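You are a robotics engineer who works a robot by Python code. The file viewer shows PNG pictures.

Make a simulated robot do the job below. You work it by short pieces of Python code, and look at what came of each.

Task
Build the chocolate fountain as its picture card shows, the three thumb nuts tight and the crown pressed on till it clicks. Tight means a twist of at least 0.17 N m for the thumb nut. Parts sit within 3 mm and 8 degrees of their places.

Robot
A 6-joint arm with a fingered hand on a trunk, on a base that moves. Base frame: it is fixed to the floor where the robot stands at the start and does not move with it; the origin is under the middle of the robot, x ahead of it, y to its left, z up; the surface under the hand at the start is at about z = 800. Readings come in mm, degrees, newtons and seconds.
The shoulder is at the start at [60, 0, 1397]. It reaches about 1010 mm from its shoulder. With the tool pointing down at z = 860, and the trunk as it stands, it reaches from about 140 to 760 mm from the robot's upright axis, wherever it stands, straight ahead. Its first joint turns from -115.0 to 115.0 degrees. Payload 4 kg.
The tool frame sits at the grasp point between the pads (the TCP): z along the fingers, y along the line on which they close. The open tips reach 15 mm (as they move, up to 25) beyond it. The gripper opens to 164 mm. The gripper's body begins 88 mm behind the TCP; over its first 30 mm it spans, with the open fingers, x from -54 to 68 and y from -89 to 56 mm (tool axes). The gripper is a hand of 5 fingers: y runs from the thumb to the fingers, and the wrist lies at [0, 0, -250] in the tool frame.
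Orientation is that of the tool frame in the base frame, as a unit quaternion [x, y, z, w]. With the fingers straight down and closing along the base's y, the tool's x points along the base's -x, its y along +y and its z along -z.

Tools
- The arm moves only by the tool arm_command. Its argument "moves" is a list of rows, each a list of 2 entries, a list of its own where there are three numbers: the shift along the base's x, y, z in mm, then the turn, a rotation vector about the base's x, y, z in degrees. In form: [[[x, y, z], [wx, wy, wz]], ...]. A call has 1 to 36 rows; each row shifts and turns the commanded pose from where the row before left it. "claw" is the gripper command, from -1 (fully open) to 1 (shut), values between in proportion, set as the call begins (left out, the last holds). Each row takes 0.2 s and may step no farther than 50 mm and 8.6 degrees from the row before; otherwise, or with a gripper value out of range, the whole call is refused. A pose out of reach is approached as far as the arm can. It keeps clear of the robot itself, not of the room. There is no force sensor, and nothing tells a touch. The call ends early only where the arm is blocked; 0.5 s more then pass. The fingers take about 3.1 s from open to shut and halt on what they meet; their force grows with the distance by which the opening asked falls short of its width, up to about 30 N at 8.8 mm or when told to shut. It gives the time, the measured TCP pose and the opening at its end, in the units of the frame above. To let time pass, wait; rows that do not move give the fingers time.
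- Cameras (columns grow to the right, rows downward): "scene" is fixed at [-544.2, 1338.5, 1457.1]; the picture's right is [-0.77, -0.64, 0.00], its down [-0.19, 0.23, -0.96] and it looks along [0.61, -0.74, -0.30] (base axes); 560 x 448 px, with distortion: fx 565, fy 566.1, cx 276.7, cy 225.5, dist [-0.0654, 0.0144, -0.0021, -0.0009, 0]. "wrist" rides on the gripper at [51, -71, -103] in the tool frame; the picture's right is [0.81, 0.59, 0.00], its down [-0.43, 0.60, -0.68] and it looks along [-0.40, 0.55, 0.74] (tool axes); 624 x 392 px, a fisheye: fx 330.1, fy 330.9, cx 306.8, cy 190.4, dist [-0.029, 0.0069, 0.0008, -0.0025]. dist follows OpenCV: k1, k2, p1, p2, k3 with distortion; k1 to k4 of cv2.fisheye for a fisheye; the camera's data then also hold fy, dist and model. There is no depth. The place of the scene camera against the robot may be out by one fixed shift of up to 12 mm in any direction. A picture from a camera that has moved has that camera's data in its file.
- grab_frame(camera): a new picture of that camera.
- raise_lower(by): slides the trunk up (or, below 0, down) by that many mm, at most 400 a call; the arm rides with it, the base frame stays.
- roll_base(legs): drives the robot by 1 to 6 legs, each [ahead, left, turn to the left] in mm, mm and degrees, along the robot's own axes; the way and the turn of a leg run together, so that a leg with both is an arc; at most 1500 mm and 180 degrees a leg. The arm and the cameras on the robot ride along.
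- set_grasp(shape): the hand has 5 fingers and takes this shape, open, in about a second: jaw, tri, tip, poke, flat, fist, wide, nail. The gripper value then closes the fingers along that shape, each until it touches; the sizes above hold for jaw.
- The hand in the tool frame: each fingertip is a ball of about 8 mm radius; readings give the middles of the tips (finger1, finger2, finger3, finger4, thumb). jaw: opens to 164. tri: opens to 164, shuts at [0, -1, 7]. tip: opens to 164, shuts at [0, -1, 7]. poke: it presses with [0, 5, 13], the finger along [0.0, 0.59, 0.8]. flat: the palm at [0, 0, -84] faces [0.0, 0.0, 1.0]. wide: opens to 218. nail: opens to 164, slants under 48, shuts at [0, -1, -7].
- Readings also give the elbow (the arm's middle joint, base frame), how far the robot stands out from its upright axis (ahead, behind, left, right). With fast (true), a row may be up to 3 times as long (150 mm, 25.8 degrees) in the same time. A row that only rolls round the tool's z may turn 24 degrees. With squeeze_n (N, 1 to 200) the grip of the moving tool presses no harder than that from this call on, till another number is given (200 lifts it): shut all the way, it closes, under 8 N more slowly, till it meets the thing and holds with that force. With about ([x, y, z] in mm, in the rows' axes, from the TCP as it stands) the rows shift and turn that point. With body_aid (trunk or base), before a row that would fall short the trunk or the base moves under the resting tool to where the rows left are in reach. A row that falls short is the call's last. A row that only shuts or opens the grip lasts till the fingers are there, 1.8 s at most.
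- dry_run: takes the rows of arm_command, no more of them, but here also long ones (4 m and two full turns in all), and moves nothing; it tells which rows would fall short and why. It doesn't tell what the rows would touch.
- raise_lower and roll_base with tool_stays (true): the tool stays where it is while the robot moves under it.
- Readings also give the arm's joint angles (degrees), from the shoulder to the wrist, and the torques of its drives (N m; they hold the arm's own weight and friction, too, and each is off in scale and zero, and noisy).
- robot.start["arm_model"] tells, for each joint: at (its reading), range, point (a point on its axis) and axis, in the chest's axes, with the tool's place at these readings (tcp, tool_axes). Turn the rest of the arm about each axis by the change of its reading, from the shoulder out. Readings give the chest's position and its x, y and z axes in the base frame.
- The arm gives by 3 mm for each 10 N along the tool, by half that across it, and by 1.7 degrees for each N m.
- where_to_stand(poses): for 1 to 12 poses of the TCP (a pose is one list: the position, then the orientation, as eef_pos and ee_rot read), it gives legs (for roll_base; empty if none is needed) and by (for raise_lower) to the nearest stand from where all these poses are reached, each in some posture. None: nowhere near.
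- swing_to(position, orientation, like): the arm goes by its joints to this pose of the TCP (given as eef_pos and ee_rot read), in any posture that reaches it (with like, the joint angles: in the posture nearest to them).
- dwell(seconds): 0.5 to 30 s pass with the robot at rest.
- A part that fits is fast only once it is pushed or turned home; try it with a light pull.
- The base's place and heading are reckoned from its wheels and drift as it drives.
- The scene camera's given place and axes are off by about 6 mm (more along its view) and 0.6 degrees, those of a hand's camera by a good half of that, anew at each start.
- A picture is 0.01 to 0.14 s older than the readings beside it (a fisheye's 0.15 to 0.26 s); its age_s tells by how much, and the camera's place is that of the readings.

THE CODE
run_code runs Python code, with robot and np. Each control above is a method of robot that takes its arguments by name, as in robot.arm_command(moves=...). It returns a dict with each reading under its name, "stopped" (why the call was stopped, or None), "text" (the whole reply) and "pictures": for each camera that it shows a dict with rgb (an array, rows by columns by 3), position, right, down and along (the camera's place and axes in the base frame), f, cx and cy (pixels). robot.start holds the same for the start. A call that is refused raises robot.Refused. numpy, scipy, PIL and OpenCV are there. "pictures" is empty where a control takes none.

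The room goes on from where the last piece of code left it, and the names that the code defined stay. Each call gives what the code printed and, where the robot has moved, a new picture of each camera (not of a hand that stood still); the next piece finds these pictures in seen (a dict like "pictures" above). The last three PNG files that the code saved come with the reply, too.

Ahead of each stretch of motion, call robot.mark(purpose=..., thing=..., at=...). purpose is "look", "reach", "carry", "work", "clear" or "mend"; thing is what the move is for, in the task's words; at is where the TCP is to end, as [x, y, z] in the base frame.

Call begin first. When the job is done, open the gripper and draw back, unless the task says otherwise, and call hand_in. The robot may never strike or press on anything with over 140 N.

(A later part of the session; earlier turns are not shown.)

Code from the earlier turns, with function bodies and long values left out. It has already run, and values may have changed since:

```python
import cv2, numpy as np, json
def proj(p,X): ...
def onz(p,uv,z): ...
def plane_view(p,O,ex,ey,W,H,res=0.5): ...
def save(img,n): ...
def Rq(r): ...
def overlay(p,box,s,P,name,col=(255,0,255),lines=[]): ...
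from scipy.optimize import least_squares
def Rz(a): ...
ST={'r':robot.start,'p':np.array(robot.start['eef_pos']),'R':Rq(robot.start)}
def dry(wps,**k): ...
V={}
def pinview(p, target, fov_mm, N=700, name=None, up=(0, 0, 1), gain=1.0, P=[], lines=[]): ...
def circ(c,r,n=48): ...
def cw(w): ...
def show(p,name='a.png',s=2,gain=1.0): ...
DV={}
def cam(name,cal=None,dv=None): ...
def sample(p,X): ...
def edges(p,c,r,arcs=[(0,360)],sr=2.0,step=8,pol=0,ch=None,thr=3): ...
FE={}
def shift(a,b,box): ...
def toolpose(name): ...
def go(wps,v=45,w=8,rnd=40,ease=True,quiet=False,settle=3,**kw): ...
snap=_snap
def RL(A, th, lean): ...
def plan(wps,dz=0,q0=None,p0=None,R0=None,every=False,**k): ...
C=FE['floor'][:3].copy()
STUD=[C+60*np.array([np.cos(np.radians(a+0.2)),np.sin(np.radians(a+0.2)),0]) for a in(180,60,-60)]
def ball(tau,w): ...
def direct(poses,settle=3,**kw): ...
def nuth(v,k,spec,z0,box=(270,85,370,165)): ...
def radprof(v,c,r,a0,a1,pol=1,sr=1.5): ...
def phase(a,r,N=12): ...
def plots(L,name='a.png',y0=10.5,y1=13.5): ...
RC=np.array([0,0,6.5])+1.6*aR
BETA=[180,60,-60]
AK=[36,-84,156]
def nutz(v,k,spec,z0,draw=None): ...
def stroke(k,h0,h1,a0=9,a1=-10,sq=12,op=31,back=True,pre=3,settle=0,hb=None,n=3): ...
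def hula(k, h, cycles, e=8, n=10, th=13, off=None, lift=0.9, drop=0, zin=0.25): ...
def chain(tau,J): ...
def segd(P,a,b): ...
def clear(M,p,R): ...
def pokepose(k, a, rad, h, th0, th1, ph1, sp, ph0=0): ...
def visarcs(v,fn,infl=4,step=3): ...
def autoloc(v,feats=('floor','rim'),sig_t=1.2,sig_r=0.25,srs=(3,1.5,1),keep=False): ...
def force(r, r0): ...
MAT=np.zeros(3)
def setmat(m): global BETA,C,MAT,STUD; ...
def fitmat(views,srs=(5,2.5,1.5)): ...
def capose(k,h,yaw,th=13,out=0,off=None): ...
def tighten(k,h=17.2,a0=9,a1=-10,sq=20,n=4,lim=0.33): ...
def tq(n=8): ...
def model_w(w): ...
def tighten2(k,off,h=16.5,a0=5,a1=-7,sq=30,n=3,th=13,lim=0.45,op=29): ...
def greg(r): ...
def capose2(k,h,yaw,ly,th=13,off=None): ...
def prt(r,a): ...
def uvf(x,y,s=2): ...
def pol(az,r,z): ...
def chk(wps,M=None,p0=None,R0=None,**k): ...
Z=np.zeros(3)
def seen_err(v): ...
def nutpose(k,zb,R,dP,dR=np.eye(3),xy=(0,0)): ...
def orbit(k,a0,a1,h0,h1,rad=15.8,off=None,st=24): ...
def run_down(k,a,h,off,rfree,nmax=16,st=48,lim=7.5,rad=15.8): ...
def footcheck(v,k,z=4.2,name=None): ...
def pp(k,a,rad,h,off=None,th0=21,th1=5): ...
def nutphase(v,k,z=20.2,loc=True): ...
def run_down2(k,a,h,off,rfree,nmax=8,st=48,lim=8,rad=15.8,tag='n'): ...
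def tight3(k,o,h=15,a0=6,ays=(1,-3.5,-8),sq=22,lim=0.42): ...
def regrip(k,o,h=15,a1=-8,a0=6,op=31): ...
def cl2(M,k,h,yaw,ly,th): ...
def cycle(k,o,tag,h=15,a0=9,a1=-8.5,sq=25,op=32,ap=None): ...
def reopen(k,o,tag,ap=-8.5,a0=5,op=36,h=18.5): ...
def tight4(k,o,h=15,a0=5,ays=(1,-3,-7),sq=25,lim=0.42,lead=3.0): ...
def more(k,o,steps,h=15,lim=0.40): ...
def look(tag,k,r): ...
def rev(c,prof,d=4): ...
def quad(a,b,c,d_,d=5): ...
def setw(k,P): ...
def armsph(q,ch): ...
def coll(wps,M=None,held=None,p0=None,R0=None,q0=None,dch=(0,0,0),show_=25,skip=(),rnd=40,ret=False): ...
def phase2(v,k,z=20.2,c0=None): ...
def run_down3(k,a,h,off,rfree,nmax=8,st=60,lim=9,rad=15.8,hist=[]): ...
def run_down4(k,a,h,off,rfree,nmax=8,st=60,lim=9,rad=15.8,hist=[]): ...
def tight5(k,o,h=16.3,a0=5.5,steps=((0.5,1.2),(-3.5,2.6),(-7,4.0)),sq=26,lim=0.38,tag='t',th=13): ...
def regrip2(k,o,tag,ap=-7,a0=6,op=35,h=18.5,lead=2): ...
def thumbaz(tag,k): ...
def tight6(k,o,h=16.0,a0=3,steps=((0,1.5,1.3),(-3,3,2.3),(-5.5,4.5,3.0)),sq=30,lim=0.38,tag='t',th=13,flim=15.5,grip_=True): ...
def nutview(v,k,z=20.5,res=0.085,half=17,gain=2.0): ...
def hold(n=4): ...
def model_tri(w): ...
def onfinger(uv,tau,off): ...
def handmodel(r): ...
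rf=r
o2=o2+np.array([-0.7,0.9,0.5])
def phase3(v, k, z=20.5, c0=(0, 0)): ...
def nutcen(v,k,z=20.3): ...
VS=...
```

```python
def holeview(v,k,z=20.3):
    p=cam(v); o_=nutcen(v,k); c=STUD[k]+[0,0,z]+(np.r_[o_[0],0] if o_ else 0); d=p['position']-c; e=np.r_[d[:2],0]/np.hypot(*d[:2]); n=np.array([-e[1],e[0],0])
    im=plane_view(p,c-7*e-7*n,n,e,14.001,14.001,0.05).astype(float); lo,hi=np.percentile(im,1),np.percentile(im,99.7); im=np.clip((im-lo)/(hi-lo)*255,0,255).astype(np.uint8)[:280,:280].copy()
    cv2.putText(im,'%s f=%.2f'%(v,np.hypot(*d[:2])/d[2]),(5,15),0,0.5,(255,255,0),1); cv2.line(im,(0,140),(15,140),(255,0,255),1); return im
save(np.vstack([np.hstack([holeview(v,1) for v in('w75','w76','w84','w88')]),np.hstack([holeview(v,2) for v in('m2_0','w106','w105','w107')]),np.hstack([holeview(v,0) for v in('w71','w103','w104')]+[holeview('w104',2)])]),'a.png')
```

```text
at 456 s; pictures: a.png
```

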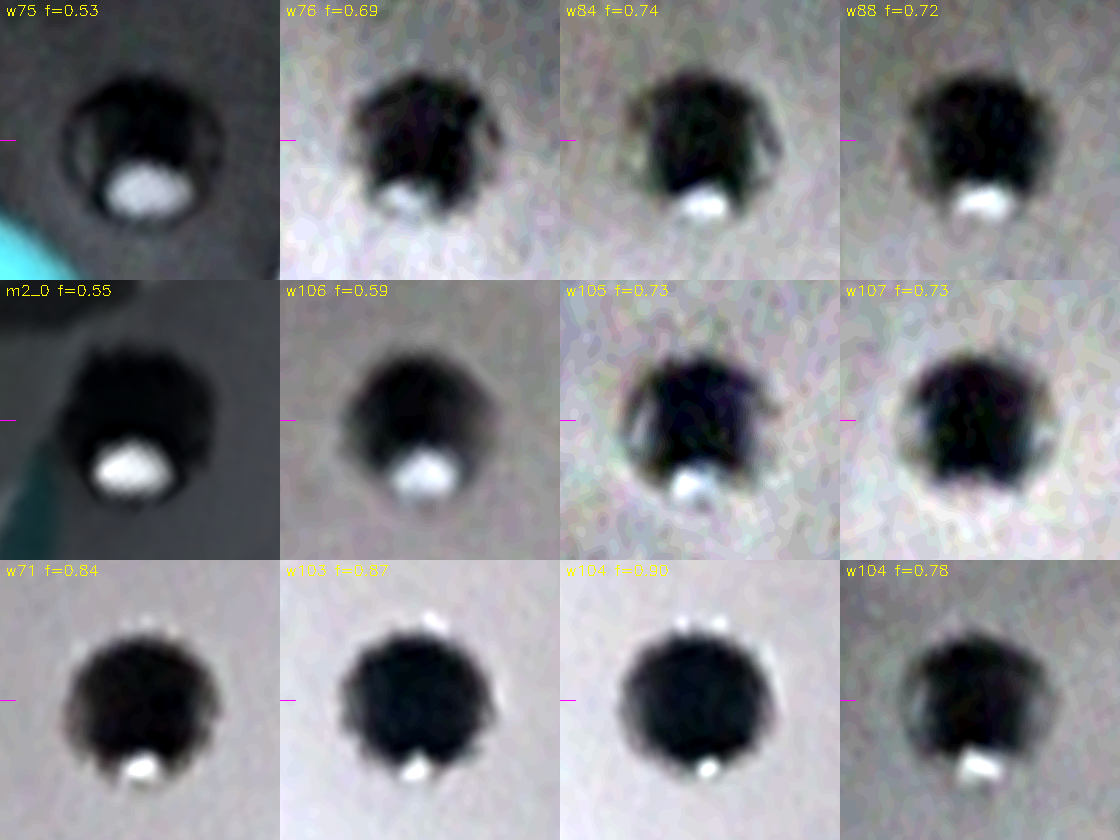

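```python
def dirs(k,yaw):
    f=np.radians(AK[k]+yaw+126); return np.array([np.cos(f),np.sin(f),0]),np.array([np.sin(f),-np.cos(f),0])
def reopen3(k,o,tag,ap,a0,h=15,lead=3.4,push=1.8,op=34):
    L,Pu=dirs(k,ap)
    r=direct([capose(k,h,ap,off=o+0.6*(lead*L+push*Pu)),capose(k,h,ap,off=o+0.3*(lead*L+push*Pu)),capose(k,h+0.5,ap+(a0-ap)/4,off=o),capose(k,h+1,ap+(a0-ap)*0.65,off=o),capose(k,h+1,a0,off=o)],settle=2,claw=cw(op),quiet=True)
    ring=look(tag,k,r); ph=phase3(tag,k); print('  phase',ph,nutphase(tag,k,20.5,loc=False)); return ring,ph[0]
def flick(k,o,tag,a0,a1,h=14.5,lead=4.5,push=2.5,down=1.5,sq=30):
    r=direct([capose(k,h,a0,off=o)],settle=0,quiet=True); r=robot.arm_command(moves=[[[0,0,0],[0,0,0]]],claw=1,squeeze_n=sq); ST['r']=r; prt(r,a0); print('    grip',r['grip_width'],'t',r['t'])
    ps=[]
    for u in(0.5,1):
        y=a0+(a1-a0)*u; L,Pu=dirs(k,y); ps.append(capose(k,h-down*u,y,off=o+u*(lead*L+push*Pu)))
    r=direct(ps,settle=0,quiet=True); prt(r,a1); print('    F',force(r,rf),'t',r['t']); return r
ring,ph=reopen3(2,o2+[0.6,-1.0,0],'w108',-11,4.5)
```

```text
ring o,t,z [ 0.8 -0.4 14.4] model [2.2 2.5] F [ 0.2  0.1 -0.5] rad [114.2  24.7  25.8 115.8  24.7]
  phase (16.5, 0.139, 0.202, 129, [-0.7, -0.3]) ((0.124, 18.5), 0.241, 74)
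at 458 s; pictures: scene, wrist
```

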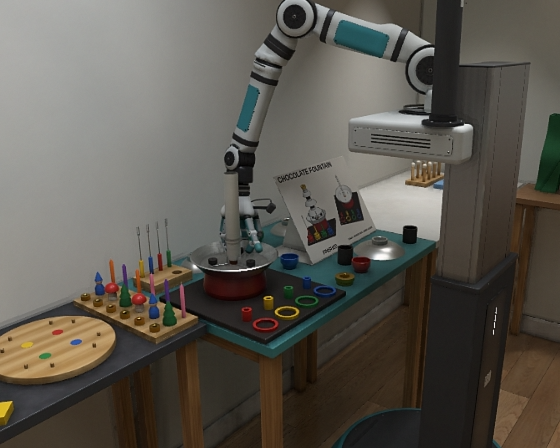

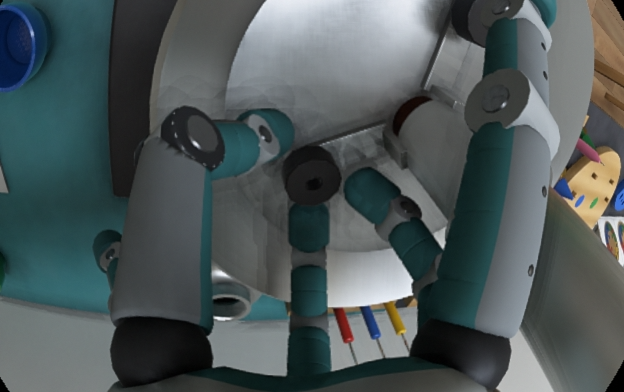

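```python
o2=o2+np.array([0.6,-1.0,0]); rf=ST['r']
r=flick(2,o2,'f1',4.5,-9,h=16.5)
r=direct([(ST['p'].copy(),ST['R'].copy())],settle=0,quiet=True); prt(r,'hold'); ring=look('w109',2,r); print(phase3('w109',2),thumbaz('w109',2))
```

```text
4.5 [-0.96, -23.32, -0.37, -5.03, 0.14, 0.47, 0.04] err [-0.5 -1.  -1.2] tip az [-0. -2.  1.  0. -1.] [-7.4  6.6  7.2 -6.5  4.8]
    grip 18.1 t 460.0
-9 [-5.53, -25.58, -0.26, -6.32, 0.99, 0.87, 0.26] err [-0.8 -3.6 -0.2] tip az [-0. -5. -1.  0. -1.] [3.7 5.8 7.  3.1 4.8]
    F [  0.6 -11.9   1.7] t 460.9
hold [-4.01, -24.47, -0.35, -6.27, 1.05, 1.07, 0.09] err [-0.9 -3.3 -0.2] tip az [-0. -5. -1. -1. -1.] [3.7 5.8 7.  4.1 4.8]
    ring o,t,z [-2.2 -0.8 14.6] model [2.3 4. ] F [  1.2 -10.9   1.1] rad [99.5 16.8 17.3 95.1 15.8]
(16.5, 0.14, 0.202, 127, [-0.9, 0.1]) (212.3, 16.4)
at 461 s; pictures: scene, wrist
```

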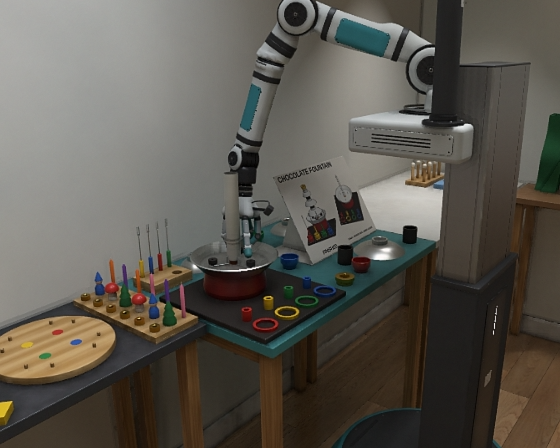

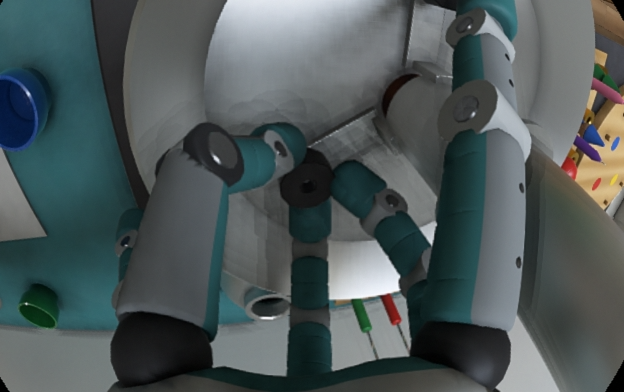

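```python
L,Pu=dirs(2,5)
ring,ph=reopen3(2,o2-1.0*L,'w110',-9,5.5,h=16,lead=5,push=2.5); print(thumbaz('w110',2)); rf=ST['r']
r=robot.arm_command(moves=[[[0,0,0],[0,0,0]]],claw=1,squeeze_n=30); ST['r']=r; prt(r,5.5)
def st(k,o,yaw,lead,push,h,tag,n=2):
    L,Pu=dirs(k,yaw); r=direct([capose(k,h,yaw,off=o+lead*L+push*Pu)],settle=0,quiet=True); T=[r['joint torques'][6]]
    for i in range(n-1): r=direct([(ST['p'].copy(),ST['R'].copy())],settle=0,quiet=True); T.append(r['joint torques'][6])
    F=force(r,rf); print(yaw,'j7',T,'lead N %.1f push N %.1f'%(-F@L,-F@Pu)); prt(r,yaw); ring=look(tag,k,r); print('    thumb',thumbaz(tag,k),phase3(tag,k)); return F,np.mean(T),ring
for i,(y,l,pu,h) in enumerate([(3,-0.5,4.5,15.5),(-1.5,0.8,5.5,15),(-5.5,2.0,5.8,15)]):
    F,T,ring=st(2,o2,y,l,pu,h,'t2k%d'%i)
    if np.hypot(*F[:2])>20 or T>0.38 or ring[2]>17.5: break
```

```text
ring o,t,z [ 1.8 -0.1 16.9] model [3.3 5.1] F [-0.4 -0.6  1.2] rad [116.2  25.   25.3 118.3  25. ]
  phase (19.0, 0.111, 0.183, 115, [-0.3, -0.2]) ((0.126, 18.0), 0.211, 89)
(236.4, 25.9)
5.5 [-0.61, -24.07, -0.34, -2.89, 0.07, 0.69, 0.08] err [-0.5 -1.3 -1. ] tip az [-1. -1.  2.  0. -1.] [ 0.1  7.7  5.5 -2.8  5.1]
3 j7 [0.17, 0.16] lead N 5.9 push N 7.8
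3 [-4.23, -24.51, -0.23, -6.4, 1.06, 0.13, 0.16] err [-1.5 -3.2 -1. ] tip az [ 0. -4.  1. -0. -0.] [3.9 5.5 6.  4.9 6. ]
    ring o,t,z [ 1.1  1.  16.2] model [2.6 6.5] F [-0.3 -9.8  2.5] rad [97.4 18.2 15.  93.5 16.9]
    thumb (235.9, 16.4) (20.0, 0.147, 0.218, 132, [-0.5, 0.2])
-1.5 j7 [0.35, 0.28] lead N 10.1 push N 9.7
-1.5 [-6.05, -24.14, -0.19, -7.5, 1.39, 0.59, 0.28] err [-1.2 -4.9 -0.6] tip az [ 0. -4. -3. -0. -1.] [5.9 5.5 5.1 4.9 6.1]
    ring o,t,z [ 1.4  1.3 15.6] model [6.1 5.8] F [  0.6 -14.    3. ] rad [95.  18.2 14.9 93.5 17. ]
    thumb (233.8, 16.3) (17.0, 0.146, 0.199, 134, [-0.6, 0.0])
-5.5 j7 [0.3, 0.18] lead N 14.5 push N 11.9
-5.5 [-7.56, -24.42, -0.55, -7.93, 1.88, 0.85, 0.18] err [-1.5 -6.7  0.3] tip az [-0. -4. -3. -0. -1.] [4.9 5.5 5.1 4.9 6.1]
    ring o,t,z [ 1.6  1.5 15.6] model [4.2 6. ] F [  1.  -18.7   4. ] rad [93.6 18.2 14.9 93.5 17. ]
    thumb (230.4, 16.1) (16.5, 0.143, 0.202, 125, [-0.6, 0.2])
at 468 s; pictures: scene, wrist
```

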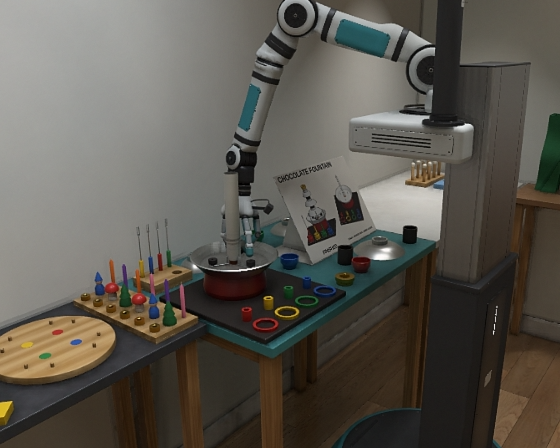

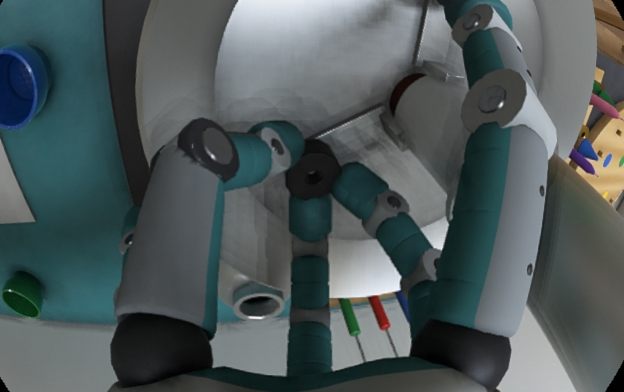

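```python
F,T,ring=st(2,o2,-9,2.0,5.8,15,'t2k3',n=3)
```

```text
-9 j7 [0.26, 0.3, 0.32] lead N 14.9 push N 11.7
-9 [-7.97, -24.69, -0.75, -8.03, 1.75, 0.76, 0.32] err [-1.8 -6.8  0.2] tip az [-0. -4. -7. -0. -1.] [4.9 5.5 5.2 4.9 6.1]
    ring o,t,z [ 1.8  1.5 15.4] model [0.5 5.8] F [  0.3 -18.9   5. ] rad [93.6 18.2 13.7 93.5 17. ]
    thumb (227.3, 16.0) (14.5, 0.154, 0.213, 138, [-0.8, 0.2])
at 469 s; pictures: scene, wrist
```

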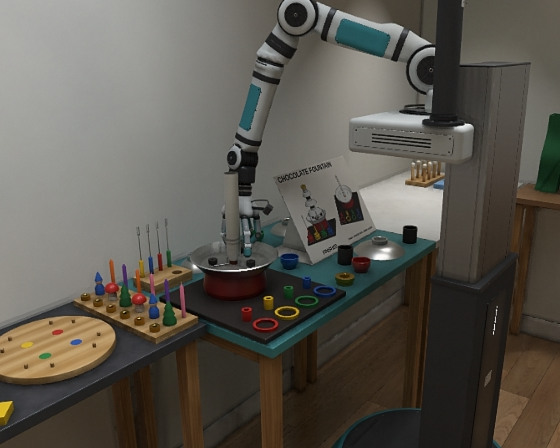

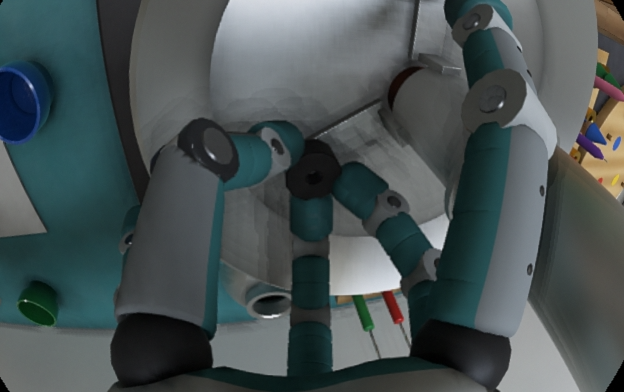

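```python
o2=o2+np.array([0.0,0.0,0])
ring,ph=reopen3(2,o2,'w111',-9,5.5,h=16,lead=2,push=5.8); print(thumbaz('w111',2)); rf=ST['r']
r=robot.arm_command(moves=[[[0,0,0],[0,0,0]]],claw=1,squeeze_n=30); ST['r']=r; prt(r,5.5)
for i,(y,l,pu,h) in enumerate([(3,2.8,4.8,15),(-3,4.3,5.3,14.5),(-8.5,5.2,5.3,14.5)]):
    F,T,ring=st(2,o2,y,l,pu,h,'t2m%d'%i,n=1 if i==0 else 2)
    if np.hypot(*F[:2])>21.5 or T>0.42 or ring[2]>17.5: break
```

```text
    ring o,t,z [ 1.4 -1.  16.2] model [2.7 4.5] F [ 0.5 -0.1  0.6] rad [118.   24.9  24.9 117.4  24.8]
  phase (15.0, 0.107, 0.196, 119, [-0.1, -0.2]) ((0.158, 16.0), 0.231, 88)
(232.5, 26.2)
5.5 [-1.28, -24.75, -0.7, -5.3, 0.26, 0.45, 0.01] err [-1.6 -1.9 -2. ] tip az [-0. -2.  4.  0. -1.] [-7.8  6.2  6.4 -8.5  5.8]
3 j7 [0.26] lead N 8.9 push N 13.0
3 [-6.95, -25.76, -0.5, -8.66, 1.61, 0.11, 0.26] err [-0.6 -5.3 -0.4] tip az [ 1. -2.  5. -0.  1.] [-0.6  5.   6.  -0.2  6.6]
    ring o,t,z [ 0.5 -0.6 15.2] model [3.3 5.1] F [ -1.3 -15.7   2.1] rad [104.3  17.9  16.6 105.4  17.5]
    thumb (229.3, 18.2) (15.0, 0.154, 0.211, 126, [-0.5, -0.1])
-3 j7 [0.03, 0.06] lead N 7.8 push N 10.7
-3 [-5.01, -25.23, -0.65, -8.29, 1.35, 0.03, 0.06] err [-3.1 -5.5 -0.4] tip az [ 0. -8.  9. -0. -1.] [1.5 3.6 5.  5.5 6.3]
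    ring o,t,z [-3.3  0.3 14.5] model [-0.   4.6] F [ -2.  -13.1   2.3] rad [99.7 14.8 16.7 94.3 18.3]
    thumb (214.5, 17.4) (14.0, 0.131, 0.202, 126, [-0.5, 0.0])
-8.5 j7 [0.12, 0.07] lead N 10.5 push N 9.1
-8.5 [-5.99, -25.77, -0.65, -7.53, 1.32, 0.73, 0.07] err [-3.  -6.3 -0.5] tip az [ 0. -9.  2. -0. -1.] [1.5 3.7 5.5 5.5 6.3]
    ring o,t,z [-3.2  0.4 14.4] model [1.2 4.4] F [ -0.3 -13.9   0.7] rad [99.7 15.6 17.4 94.3 18.3]
    thumb (209.2, 17.6) (13.0, 0.162, 0.218, 131, [-0.8, 0.1])
at 475 s; pictures: scene, wrist
```

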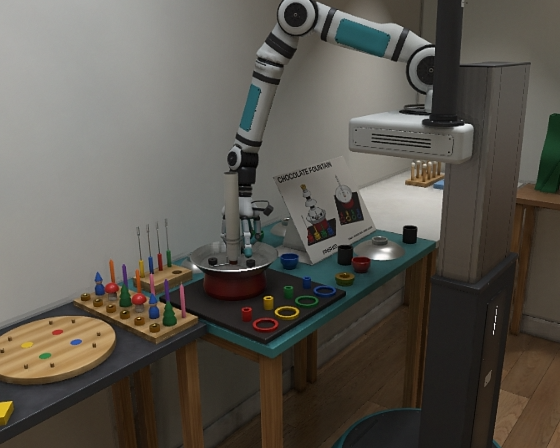

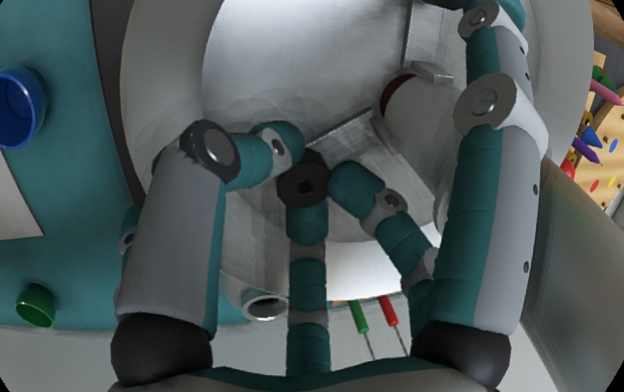

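```python
L,Pu=dirs(2,5.5)
ring,ph=reopen3(2,o2-1.8*L,'w112',-8.5,6,h=16,lead=7,push=5.3); print(thumbaz('w112',2)); rf=ST['r']
r=robot.arm_command(moves=[[[0,0,0],[0,0,0]]],claw=1,squeeze_n=30); ST['r']=r; prt(r,6)
for i,(y,l,pu,h) in enumerate([(4,1.0,4.8,15.3),(0,2.8,5.5,15),(-4,3.6,5.6,15),(-8,4.0,5.6,15)]):
    F,T,ring=st(2,o2,y,l,pu,h,'t2n%d'%i,n=1)
    if np.hypot(*F[:2])>22 or ring[2]>17.5 or (i>0 and T<0.1): break
```

```text
ring o,t,z [ 2.8 -0.2 15.9] model [1.7 5.6] F [-0.6  1.  -1.1] rad [99.7 21.5 23.3 94.3 23.9]
  phase (14.5, 0.137, 0.208, 117, [-0.8, -0.0]) ((0.107, 15.0), 0.217, 59)
(238.5, 25.3)
6 [-1.86, -24.57, -0.92, -5.7, 0.28, 0.72, 0.08] err [-0.1 -3.  -3.7] tip az [-0. -2.  2. -1.  0.] [-2.5  4.8  6.1 -2.7  5. ]
4 j7 [0.1] lead N 9.1 push N 10.7
4 [-5.89, -25.75, -0.64, -8.31, 1.41, 0.53, 0.1] err [-1.7 -7.2 -1.2] tip az [-0. -2.  3.  0. -1.] [4.5 4.  4.9 4.3 4.6]
    ring o,t,z [ 3.4 -1.  14.6] model [3.8 6. ] F [  0.6 -14.   -0.2] rad [95.9 19.7 14.6 97.1 16. ]
    thumb (241.6, 18.6) (17.0, 0.138, 0.189, 120, [-1.0, -0.4])
0 j7 [0.18] lead N 15.6 push N 14.1
0 [-9.02, -26.39, -0.14, -8.05, 2.04, 1.08, 0.18] err [ 0.2 -8.2 -0.5] tip az [-0. -2.  3. -0. -0.] [4.2 4.  4.9 4.9 6.3]
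    ring o,t,z [ 2.2 -0.6 14.6] model [6.1 4.8] F [  2.2 -20.9   1.3] rad [93.4 19.7 14.6 94.2 15.8]
    thumb (233.9, 17.2) (13.0, 0.141, 0.191, 128, [-1.5, -0.3])
-4 j7 [0.31] lead N 16.9 push N 11.2
-4 [-8.56, -25.49, -1.09, -7.12, 1.9, 1.6, 0.31] err [ 0.7 -7.7 -0.7] tip az [-0. -2. -5. -0. -0.] [4.2 4.  5.  4.9 6.3]
    ring o,t,z [ 2.7  0.6 14.2] model [6.5 4.5] F [  3.7 -19.9   0.8] rad [93.4 19.7 14.4 94.2 15.8]
    thumb (233.7, 16.1) (13.0, 0.139, 0.199, 125, [-0.7, -0.0])
-8 j7 [0.34] lead N 21.0 push N 10.8
-8 [-10.64, -24.45, -0.72, -7.04, 1.9, 2.25, 0.34] err [ 0.4 -8.5 -1. ] tip az [-0. -2. -3. -0.  0.] [4.2 4.  5.1 4.9 5.7]
    ring o,t,z [ 2.8 -1.8 14.3] model [5. 5.] F [  5.2 -23.    2.9] rad [93.4 19.7 15.4 94.2 16.5]
    thumb (227.4, 19.0) (12.0, 0.133, 0.204, 129, [-2.5, -0.8])
at 480 s; pictures: scene, wrist
```

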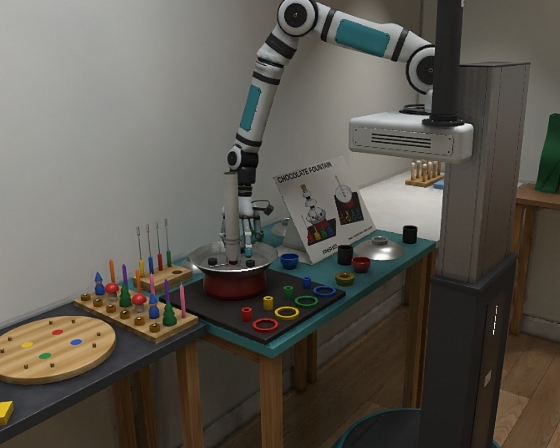

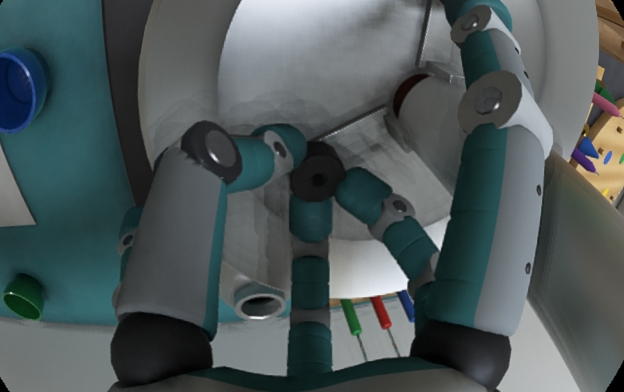

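```python
robot.mark(purpose='clear',thing='thumb nut',at=np.round(capose(2,26,0)[0]).tolist())
L,Pu=dirs(2,-8); d=4*L+5.6*Pu
r=direct([capose(2,15,-8,off=o2+0.5*d),capose(2,15.5,-8,off=o2+0.2*d),capose(2,20,-6,off=o2),capose(2,27,-3,off=o2)],settle=2,claw=cw(36),quiet=True)
ring=look('w113',2,r); print(phase3('w113',2),r['fingertips'])
snap('s113','scene'); print('fountain',shift('s66','s113',(195,268,270,298)),'mat',shift('s66','s113',(235,295,340,335)))
for v in('w71','w84','w103','w104','w107','w100'): print(v,nutphase(v,0,20.1,loc=False))
AK[1]=132
def circ_pose(b,rel,r_,z,th=13): return (pol(b,r_,z),RL(b+rel,th,b))
w5=[capose(2,48,-3,out=8,off=o2)]+[circ_pose(b,70,84,952) for b in(-50,-30,-10,10,30,48)]+[capose(1,48,0,out=8,off=Z),capose(1,27,6,off=Z)]
q=coll(w5,M=model_tri(36),rnd=10); plan(w5)
```

```text
ring o,t,z [ 1.  -2.2 26.8] model [ 6.8 15.2] F [ 0.9 -0.7  1.1] rad [116.6  27.6  27.3 117.   26. ]
(12.5, 0.111, 0.187, 130, [-0.1, 0.3]) [[110.9, -36.1, -8.6], [16.3, 22.3, 6.8], [-15.5, 22.5, 7.3], [-111.4, -35.9, -10.3], [-0.5, -26.0, 7.2]]
fountain [-0.27  0.3   0.98] mat [-0.38  0.23  0.99]
w71 ((0.244, 9.5), 0.274, 101)
w84 ((0.121, 11.0), 0.231, 66)
w103 ((0.125, 10.5), 0.241, 77)
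w104 ((0.106, 10.5), 0.215, 84)
w107 ((0.073, 8.0), 0.202, 57)
w100 ((0.054, 11.0), 0.204, 72)
end [ -43.   71.   73.   -7.   48. -126.] min [ -43.   58.   67.   -7.   24. -126.] max [-23.  72. 101.  34.  55. -51.] step 1.8 err 0.0
  tube/hand 2 @[490, 368, 925]; bowl/hand 16 @[490, 368, 925]
end [ -43.   71.   73.   -7.   48. -126.] min [ -43.   58.   67.   -7.   24. -126.] max [-23.  72. 101.  33.  55. -50.] step 1.6 err 0.0
at 482 s; pictures: scene, wrist
```

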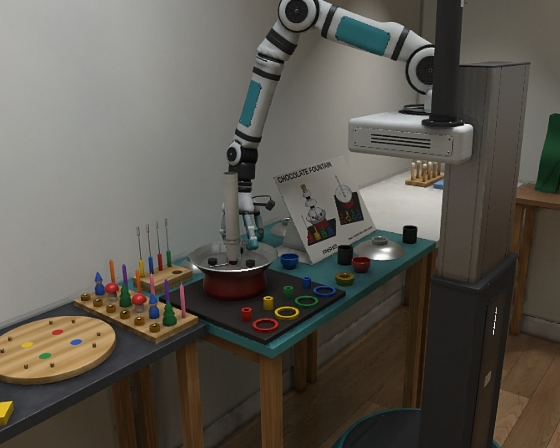

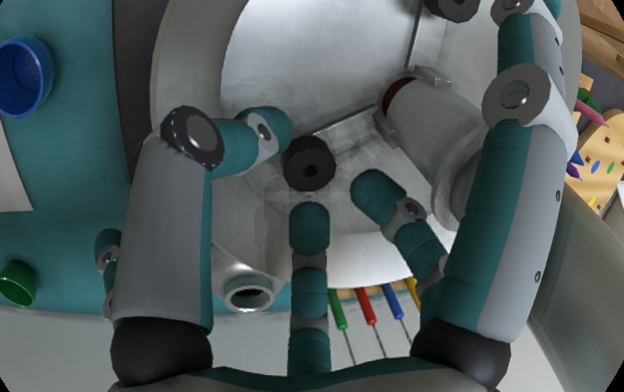

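```python
fitmat(['w113','s113']) if False else None
robot.mark(purpose='reach',thing='thumb nut',at=np.round(capose(1,16,6)[0]).tolist())
o1=np.array([-0.5,0.5,2.5]); w5[-2:]=[capose(1,48,0,out=8,off=o1),capose(1,27,5,off=o1)]
r=go(w5,v=25,w=8,rnd=10,settle=2); rf=r
ring=look('w114',1,r); print(ring,phase3('w114',1,20.1),thumbaz('w114',1)); show(V['w114'],'a.png',2,1.6)
```

```text
t 486.3 pos [488.1, 366.2, 924.3] err [-1.4 -1.9 -3.1] [-0.4  0.3 -0.1] grip 35.7 stop None
  J [-42.6, 71.0, 0.0, 73.2, -6.4, 48.3, -124.8] T [-0.05, -25.47, -0.44, -6.28, -0.26, 0.4, 0.07]
    ring o,t,z [-1.2  1.7 25.7] model [ 3.9 14. ] F [0. 0. 0.] rad [118.1  26.4  25.5 119.   26. ]
[-2.0385508  -0.12781061 25.69856163] (14.0, 0.195, 0.223, 110, [1.1, -1.3]) (351.4, 23.9)
at 486 s; pictures: scene, wrist, a.png
```

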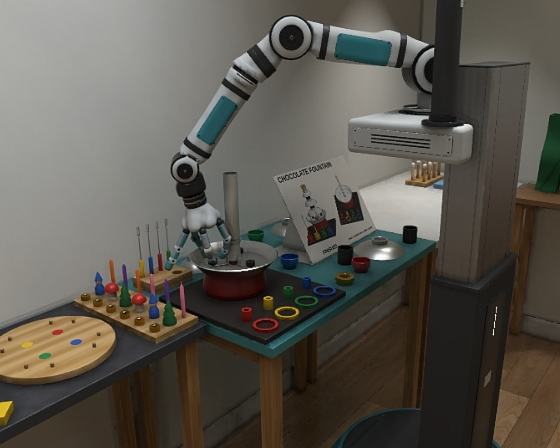

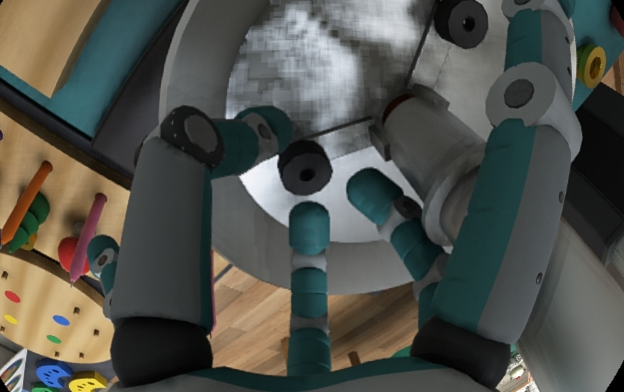

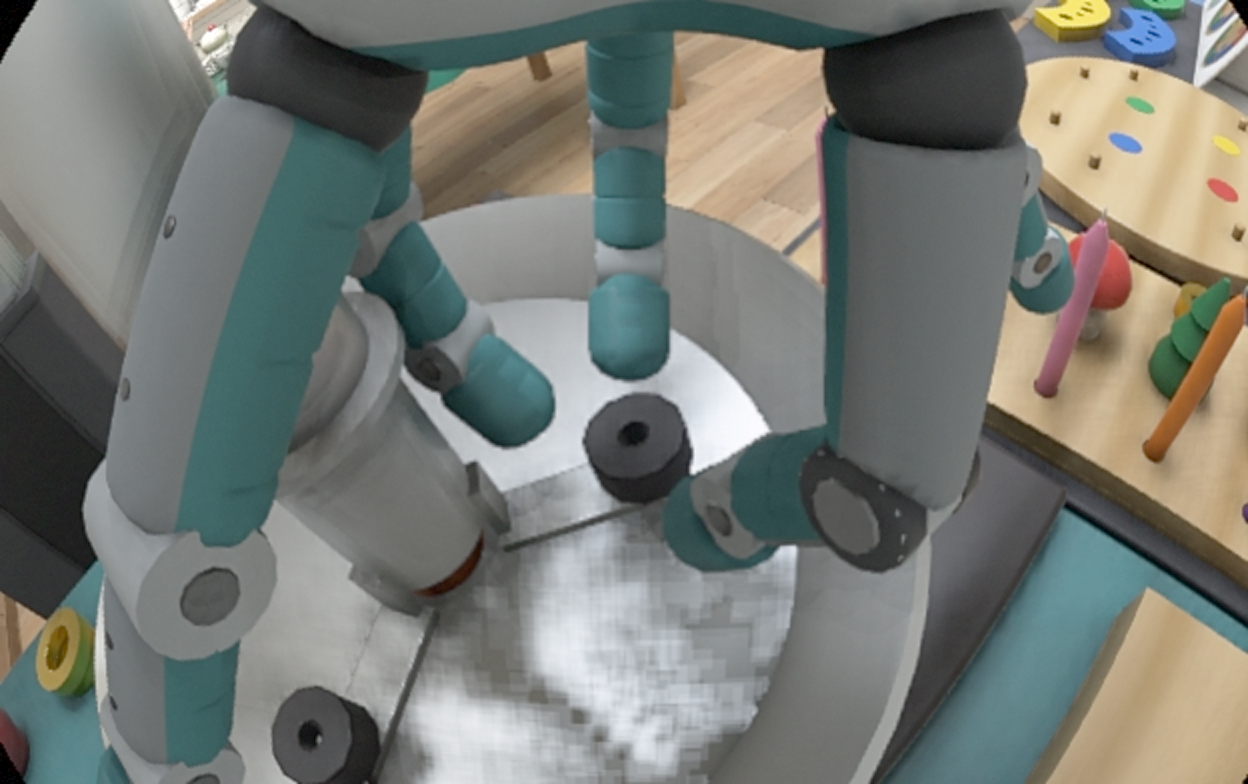

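```python
nc=nutcen('w114',1,20.0); print(nc,nutphase('w114',1,20.0,loc=False),phase2('w114',1,20.0,c0=tuple(nc[0])),DV['w114'])
L,Pu=dirs(1,6); P,R=toolpose('w114')
o1=o1-np.r_[ring[:2]-nc[0],ring[2]-27]; print(o1)
r=direct([capose(1,21,6,off=o1-1.8*L),capose(1,15,6,off=o1-1.8*L)],settle=2,quiet=True); rf=r; ring=look('w115',1,r); print(thumbaz('w115',1),nutcen('w115',1,20.0),nutphase('w115',1,20.0,loc=False))
```

```text
(array([-4.79506718,  1.84282734]), array([ 0.63791857, -0.32914067]), 46) ((0.343, 9.5), 0.369, 22) (17.5, 0.099, 0.171, 121, [-5.1, 2.0]) [-0.41364444 -0.00733612  0.04088691 -0.37979071 -0.73268672 -1.49960933]
[-3.25651638  2.47063795  3.80143837]
    ring o,t,z [ 0.7  1.5 18.6] model [2.3 7. ] F [0. 0. 0.] rad [118.1  26.4  25.5 119.   26. ]
(359.2, 24.9) (array([-2.99297369,  1.12923881]), array([ 0.70266936, -0.30296875]), 49) ((0.242, 6.0), 0.271, 37)
at 487 s; pictures: scene, wrist
```

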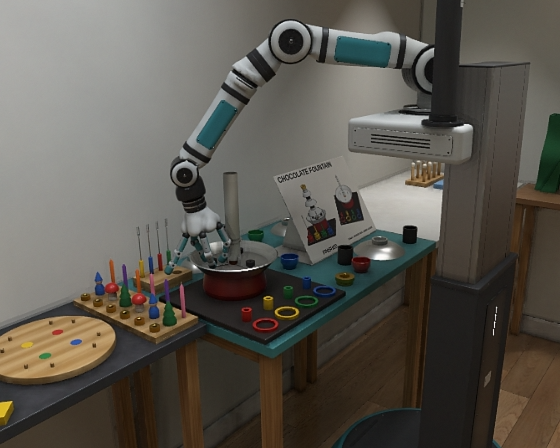

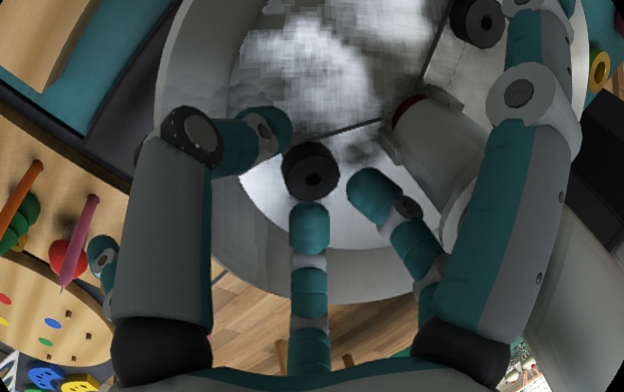

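```python
def nut_in_tool(v,k,c0=(0,0),z=20.2):
    p=cam(v); P,R=toolpose(v); c=STUD[k]+[c0[0],c0[1],z]; d=p['position']-c; az=np.degrees(np.arctan2(d[1],d[0]))
    uv=edges(p,c,11.9,arcs=[(az+80,az+280)],sr=1.8,step=3,pol=1,thr=2.0,ch=(0,1,0))
    f=lambda x: np.linalg.norm(onz(p,uv,x[2])[:,:2]-x[:2],axis=1)-11.85
    x=least_squares(f,c,loss='cauchy',f_scale=0.2).x; e=P+R@RC-x; b=np.radians(BETA[k])
    return np.round([e[0]*np.cos(b)+e[1]*np.sin(b),-e[0]*np.sin(b)+e[1]*np.cos(b),e[2]+20.2],1),np.round(R.T@(x-P),1)
for v in('w107','w108','w110','w111','w112','w113'): print(v,nut_in_tool(v,2),np.round(toolpose(v)[0][2]-891.5-6.4,1))
print(nut_in_tool('w114',1,(-4.8,1.8)),nut_in_tool('w115',1,(-3,1.1)),V['w114']['r']['eef_pos'],V['w115']['r']['eef_pos'],DV['w115'])
im=overlay(cam('w115'),(140,0,600,320),2,[],'a.png',lines=[circ(FE['floor'][:3],92.7),circ(FE['rim'][:3],119.9),circ(STUD[1]+[0,0,20],12),circ(STUD[2]+[0,0,20],12)])
```

```text
w107 (array([ 0.8,  1.9, 23.4]), array([-0.2, -0.4,  9.8])) 26.4
w108 (array([ 0.8,  1.8, 12.1]), array([ 2.2,  0.4, -1.1])) 14.4
w110 (array([ 1.7,  2. , 14.3]), array([2.6, 0.5, 1.2])) 16.9
w111 (array([ 1.1,  0.9, 13.6]), array([1.8, 1.3, 0.4])) 16.2
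w112 (array([ 2.9,  3. , 12.4]), array([ 4.5,  0.2, -0.4])) 16.0
w113 (array([ 1.5, -0.1, 23.5]), array([-0.3,  1.6, 10. ])) 26.9
(array([-0.3, -3.6, 26. ]), array([-3.9,  4.1, 12. ])) (array([ 1.1,  1. , 16. ]), array([1.3, 1.2, 2.7])) [488.1, 366.2, 924.3] [486.0, 371.4, 915.0] [ 0.41044076 -0.4569641   2.62640433  2.74254101 -0.22942978  1.92964139]
at 487 s; pictures: a.png
```

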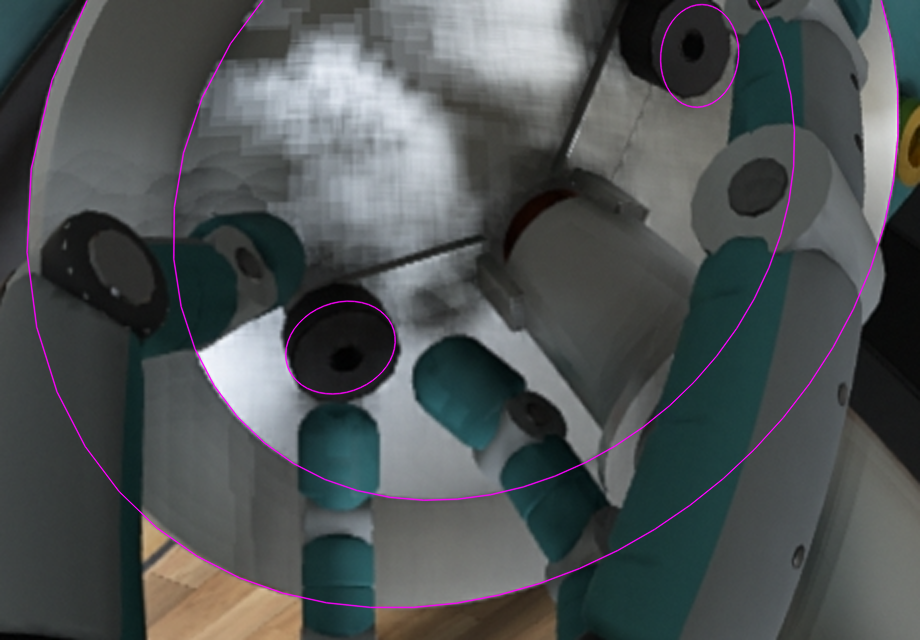

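```python
def st2(k,o,yaw,lead,push,h,tag,n=1):
    L,Pu=dirs(k,yaw); r=direct([capose(k,h,yaw,off=o+lead*L+push*Pu)],settle=0,quiet=True); T=[r['joint torques'][6]]
    for i in range(n-1): r=direct([(ST['p'].copy(),ST['R'].copy())],settle=0,quiet=True); T.append(r['joint torques'][6])
    F=force(r,rf); tp=np.array(r['fingertips'])[[1,2,4],:2]; c=np.linalg.solve(2*(tp[:2]-tp[2]),(tp[:2]**2).sum(1)-(tp[2]**2).sum())
    Ft=Rq(r).T@F; corr=-(c[0]*Ft[1]-c[1]*Ft[0])/1000
    print(yaw,'j7',T,'lead N %.1f push N %.1f Fz %.1f'%(-F@L,-F@Pu,F[2]),'centre',np.round(c,1),'net %.2f'%(np.mean(T)-0.055-corr)); prt(r,yaw); snap(tag); return F,np.mean(T),np.array(r['eef_pos'])-ST['p']
robot.mark(purpose='work',thing='thumb nut',at=np.round(capose(1,15,-8)[0]).tolist())
o1=o1+np.array([0,0,-3.3])-1.5*L
r=direct([capose(1,15,6,off=o1-1.8*L)],settle=0,quiet=True); rf=r
r=robot.arm_command(moves=[[[0,0,0],[0,0,0]]],claw=1,squeeze_n=30); ST['r']=r; prt(r,6); snap('t1g'); z0=np.array(r['eef_pos'])[2]
for i,(y,l,pu,h) in enumerate([(4,1.0,4.3,14.5),(0,2.6,5.0,14.2),(-4,3.4,5.2,14.2),(-8,3.8,5.2,14.2)]):
    F,T,e=st2(1,o1,y,l,pu,h,'t1n%d'%i)
    if np.hypot(*F[:2])>20.5 or ST['r']['eef_pos'][2]>z0+2.5 or (i>1 and T<0.1): break
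```

```text
6 [-0.42, -27.07, -0.75, -6.3, -0.11, 0.56, -0.02] err [-1.2 -0.8 -1.8] tip az [ 0. -1. -0.  0.  0.] [-4.6  7.4  6.3 -4.1  6.1]
4 j7 [0.19] lead N 5.0 push N 10.0 Fz -4.0 centre [ 2.9 -0.6] net 0.10
4 [-2.23, -24.59, -1.02, -2.18, 0.7, 2.8, 0.19] err [ 4.2  0.4 -2.5] tip az [ 0. -3.  0.  0. -1.] [3.1 6.5 6.2 0.3 5.8]
0 j7 [0.21] lead N 7.9 push N 12.2 Fz -3.2 centre [ 2.9 -0.6] net 0.11
0 [-1.74, -23.19, -0.04, 0.3, 0.94, 3.54, 0.21] err [ 5.4  1.8 -2.3] tip az [-0. -3.  0.  0. -1.] [4.5 6.5 6.2 0.3 5.8]
-4 j7 [0.31] lead N 11.9 push N 11.4 Fz -3.9 centre [ 2.1 -0.4] net 0.23
-4 [-1.29, -21.36, -0.68, 0.85, 0.51, 4.31, 0.31] err [ 6.1  2.4 -2.2] tip az [-0. -3. -6.  0. -1.] [5.2 6.5 5.6 0.3 5.8]
-8 j7 [0.38] lead N 14.0 push N 11.6 Fz -5.8 centre [ 3.9 -1. ] net 0.26
-8 [-0.98, -21.6, -0.41, 1.35, 0.58, 4.84, 0.38] err [ 5.2  3.1 -2. ] tip az [-0. -3. -6.  0. -1.] [5.2 6.4 5.3 0.3 5.8]
at 492 s; pictures: scene, wrist
```

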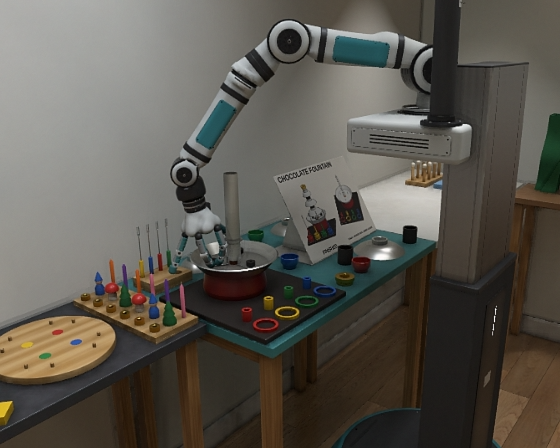

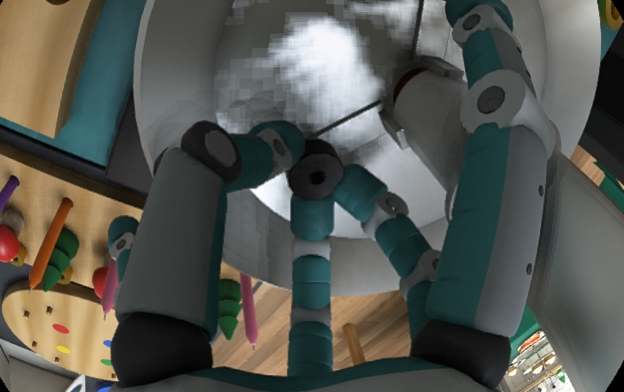

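```python
F,T,e=st2(1,o1,-8,5.3,5.2,14.4,'t1n4',n=2)
robot.mark(purpose='clear',thing='thumb nut',at=np.round(capose(1,27,0)[0]).tolist())
L,Pu=dirs(1,-8); d=5.3*L+5.2*Pu; o1b=o1+[1,0,1]
r=direct([capose(1,14.5,-8,off=o1+0.5*d),capose(1,15,-8,off=o1+0.15*d),capose(1,20,-6,off=o1b),capose(1,27,-3,off=o1b)],settle=2,claw=cw(36),quiet=True)
snap('w116'); P,R=autoloc('w116',srs=(6,3,1.5,1),sig_r=0.12); nc=nutcen('w116',1,20.0); print(nc,phase2('w116',1,20.0,c0=tuple(nc[0])))
snap('s116','scene'); print('fountain',shift('s66','s116',(195,268,270,298)),'mat',shift('s66','s116',(235,295,340,335)),r['robot x, y, heading'],r['chest position'])
```

```text
-8 j7 [0.27, 0.22] lead N 16.3 push N 11.4 Fz -4.1 centre [ 3.9 -1. ] net 0.13
-8 [0.04, -20.51, -0.32, 3.53, 0.41, 5.2, 0.22] err [ 5.6  4.3 -2.3] tip az [-0. -3. -6.  0. -1.] [5.2 6.4 5.3 0.3 5.8]
w116 dv [ 0.08 -0.46  0.01  2.57 -4.18  1.88] {'floor': (11, 17, 0.59), 'rim': (29, 29, 0.21)} tcp [491.9 368.  927.3] cmd [487.9 371.3 926.4]
(array([-0.67457945,  0.29049688]), array([ 0.58720168, -0.40544646]), 64) (15.5, 0.111, 0.185, 122, [-0.6, 0.1])
fountain [-0.17  0.3   0.98] mat [-0.06  0.26  0.99] [1.4, -1.4, 0.1] [2.1, 3.7, 1395.8]
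at 494 s; pictures: scene, wrist
```

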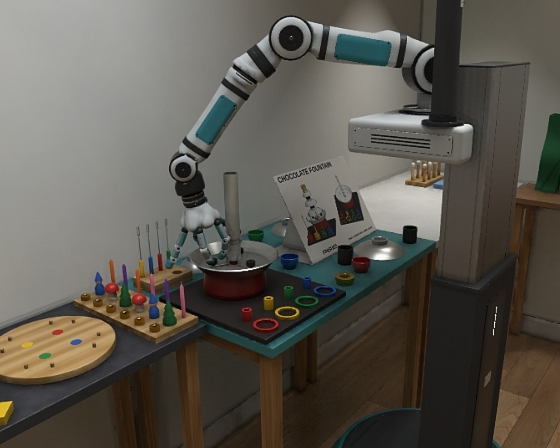

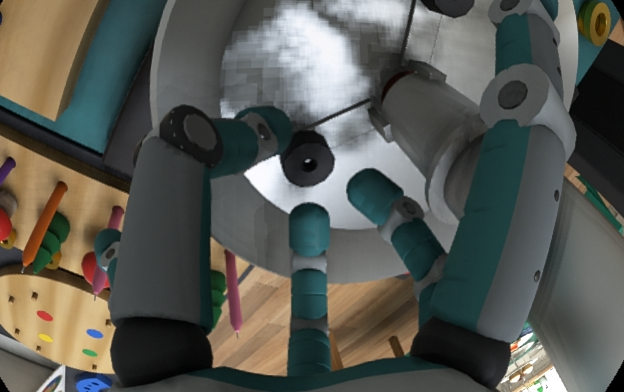

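```python
print(MAT); m0=MAT.copy()
def scenefit(v,ref):
    # mat shift from the scene picture, against a reference picture with known mat pose
    out=[]
    for box,X in[((250,315,280,335),FE['ringR'][:3]),((272,303,302,321),FE['ringY'][:3]),((292,293,322,309),FE['ringG'][:3]),((310,283,340,299),FE['ringB'][:3]),((200,280,268,300),C+[0,0,-60])]:
        out.append((X,shift(ref,v,box)[:2]))
    sc=cam(v)
    f=lambda m: np.concatenate([proj(sc,C+Rz(m[2])@(X-C)+[m[0],m[1],0])[0]-proj(sc,X)[0]-d for X,d in out])
    s_=least_squares(f,[0,0,0.]); print('move',np.round(s_.x,2),'res',np.round(s_.fun,2)); return s_.x
dm=scenefit('s116','s66'); scenefit('s98','s66')
AK[0]=252
w6=[capose(1,48,-3,out=8,off=o1b)]+[circ_pose(b,70,84,952) for b in(70,90,110,130,150,168)]+[capose(0,48,0,out=8,off=Z),capose(0,27,6,off=Z),capose(0,15,-8,off=Z)]
q=coll(w6,M=model_tri(36),rnd=10)
```

```text
[-14.8  13.3  -0.8]
move [-0.5   0.84 -0.02] res [ 0.06 -0.08 -0.06 -0.05 -0.09  0.05  0.08  0.02  0.    0.09]
move [ 0.13 -0.2  -0.02] res [ 0.05 -0.11 -0.01 -0.03 -0.09  0.08  0.03  0.03  0.02  0.07]
end [ -49.   58.  112.  -76.   11. -155.] min [ -54.   52.   72.  -91.    9. -166.] max [ -42.   71.  117.   -4.   51. -119.] step 6.2 err 0.0
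  tube/hand 4 @[396, 318, 924]; bowl/hand 4 @[397, 318, 913]
at 494 s; pictures: none, as the robot has not moved
```

```python
setmat(m0+np.array([-0.5,0.85,0]))
o0=np.array([0,0,0.5])
w6=[capose(1,48,-3,out=8,off=o1b)]+[circ_pose(b,66,88,952) for b in(72,90,110,130,150,168)]+[capose(0,48,0,out=8,off=o0),capose(0,28,3,off=o0)]
q=coll(w6,M=model_tri(36),rnd=10); dry(w6)
robot.mark(purpose='reach',thing='thumb nut',at=np.round(capose(0,15,6)[0]).tolist())
r=go(w6,v=25,w=7,rnd=10,settle=2); rf=r
snap('w117'); P,R=autoloc('w117',srs=(7,3,1.5,1),sig_r=0.12); nc=nutcen('w117',0,20.1); print(nc,phase2('w117',0,20.1,c0=tuple(nc[0])),nut_in_tool('w117',0,nc[0]),P+R@RC-STUD[0])
im=overlay(cam('w117'),(140,0,600,320),2,[],'a.png',lines=[circ(FE['floor'][:3],92.7),circ(FE['rim'][:3],119.9),circ(STUD[0]+[0,0,20],12),circ(STUD[1]+[0,0,20],12)])
```

```text
end [ -48.   56.  115.  -87.    9. -156.] min [ -55.   52.   71.  -87.    9. -161.] max [ -42.   71.  117.   -4.   51. -119.] step 4.5 err 0.0
  tube/hand 4 @[396, 318, 926]; bowl/hand 18 @[396, 318, 926]; candles/hand 23 @[456, 404, 952]
every row is in reach
fingertips at the last pose, as now bent (base frame): [[482.0, 389.0, 956.0], [417.0, 303.0, 924.0], [389.0, 291.0, 918.0], [283.0, 313.0, 906.0], [388.0, 342.0, 917.0]]
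t 498.9 pos [392.4, 318.0, 924.4] err [-3.6 -0.4 -2. ] [-0.5  0.2  0.2] grip 37.1 stop None
  J [-48.6, 55.9, 0.0, 114.6, -86.2, 9.4, -156.4] T [-0.37, -21.42, -0.11, -3.04, -0.19, 0.3, 0.04]
w117 dv [ 0.02 -0.05  0.    4.75  0.    0.38] {'floor': (15, 17, 0.3), 'rim': (28, 28, 0.18)} tcp [397.1 319.1 924.7] cmd [396.  318.4 926.4]
(array([0.06292926, 0.02364012]), array([0.00327372, 0.74398306]), 61) (11.0, 0.119, 0.196, 159, [0.1, 0.1]) (array([-1. ,  1.5, 24.5]), array([-2.2, -0.7, 10.5])) [ 1.07899358  0.61610817 26.79759636]
at 499 s; pictures: scene, wrist, a.png
```

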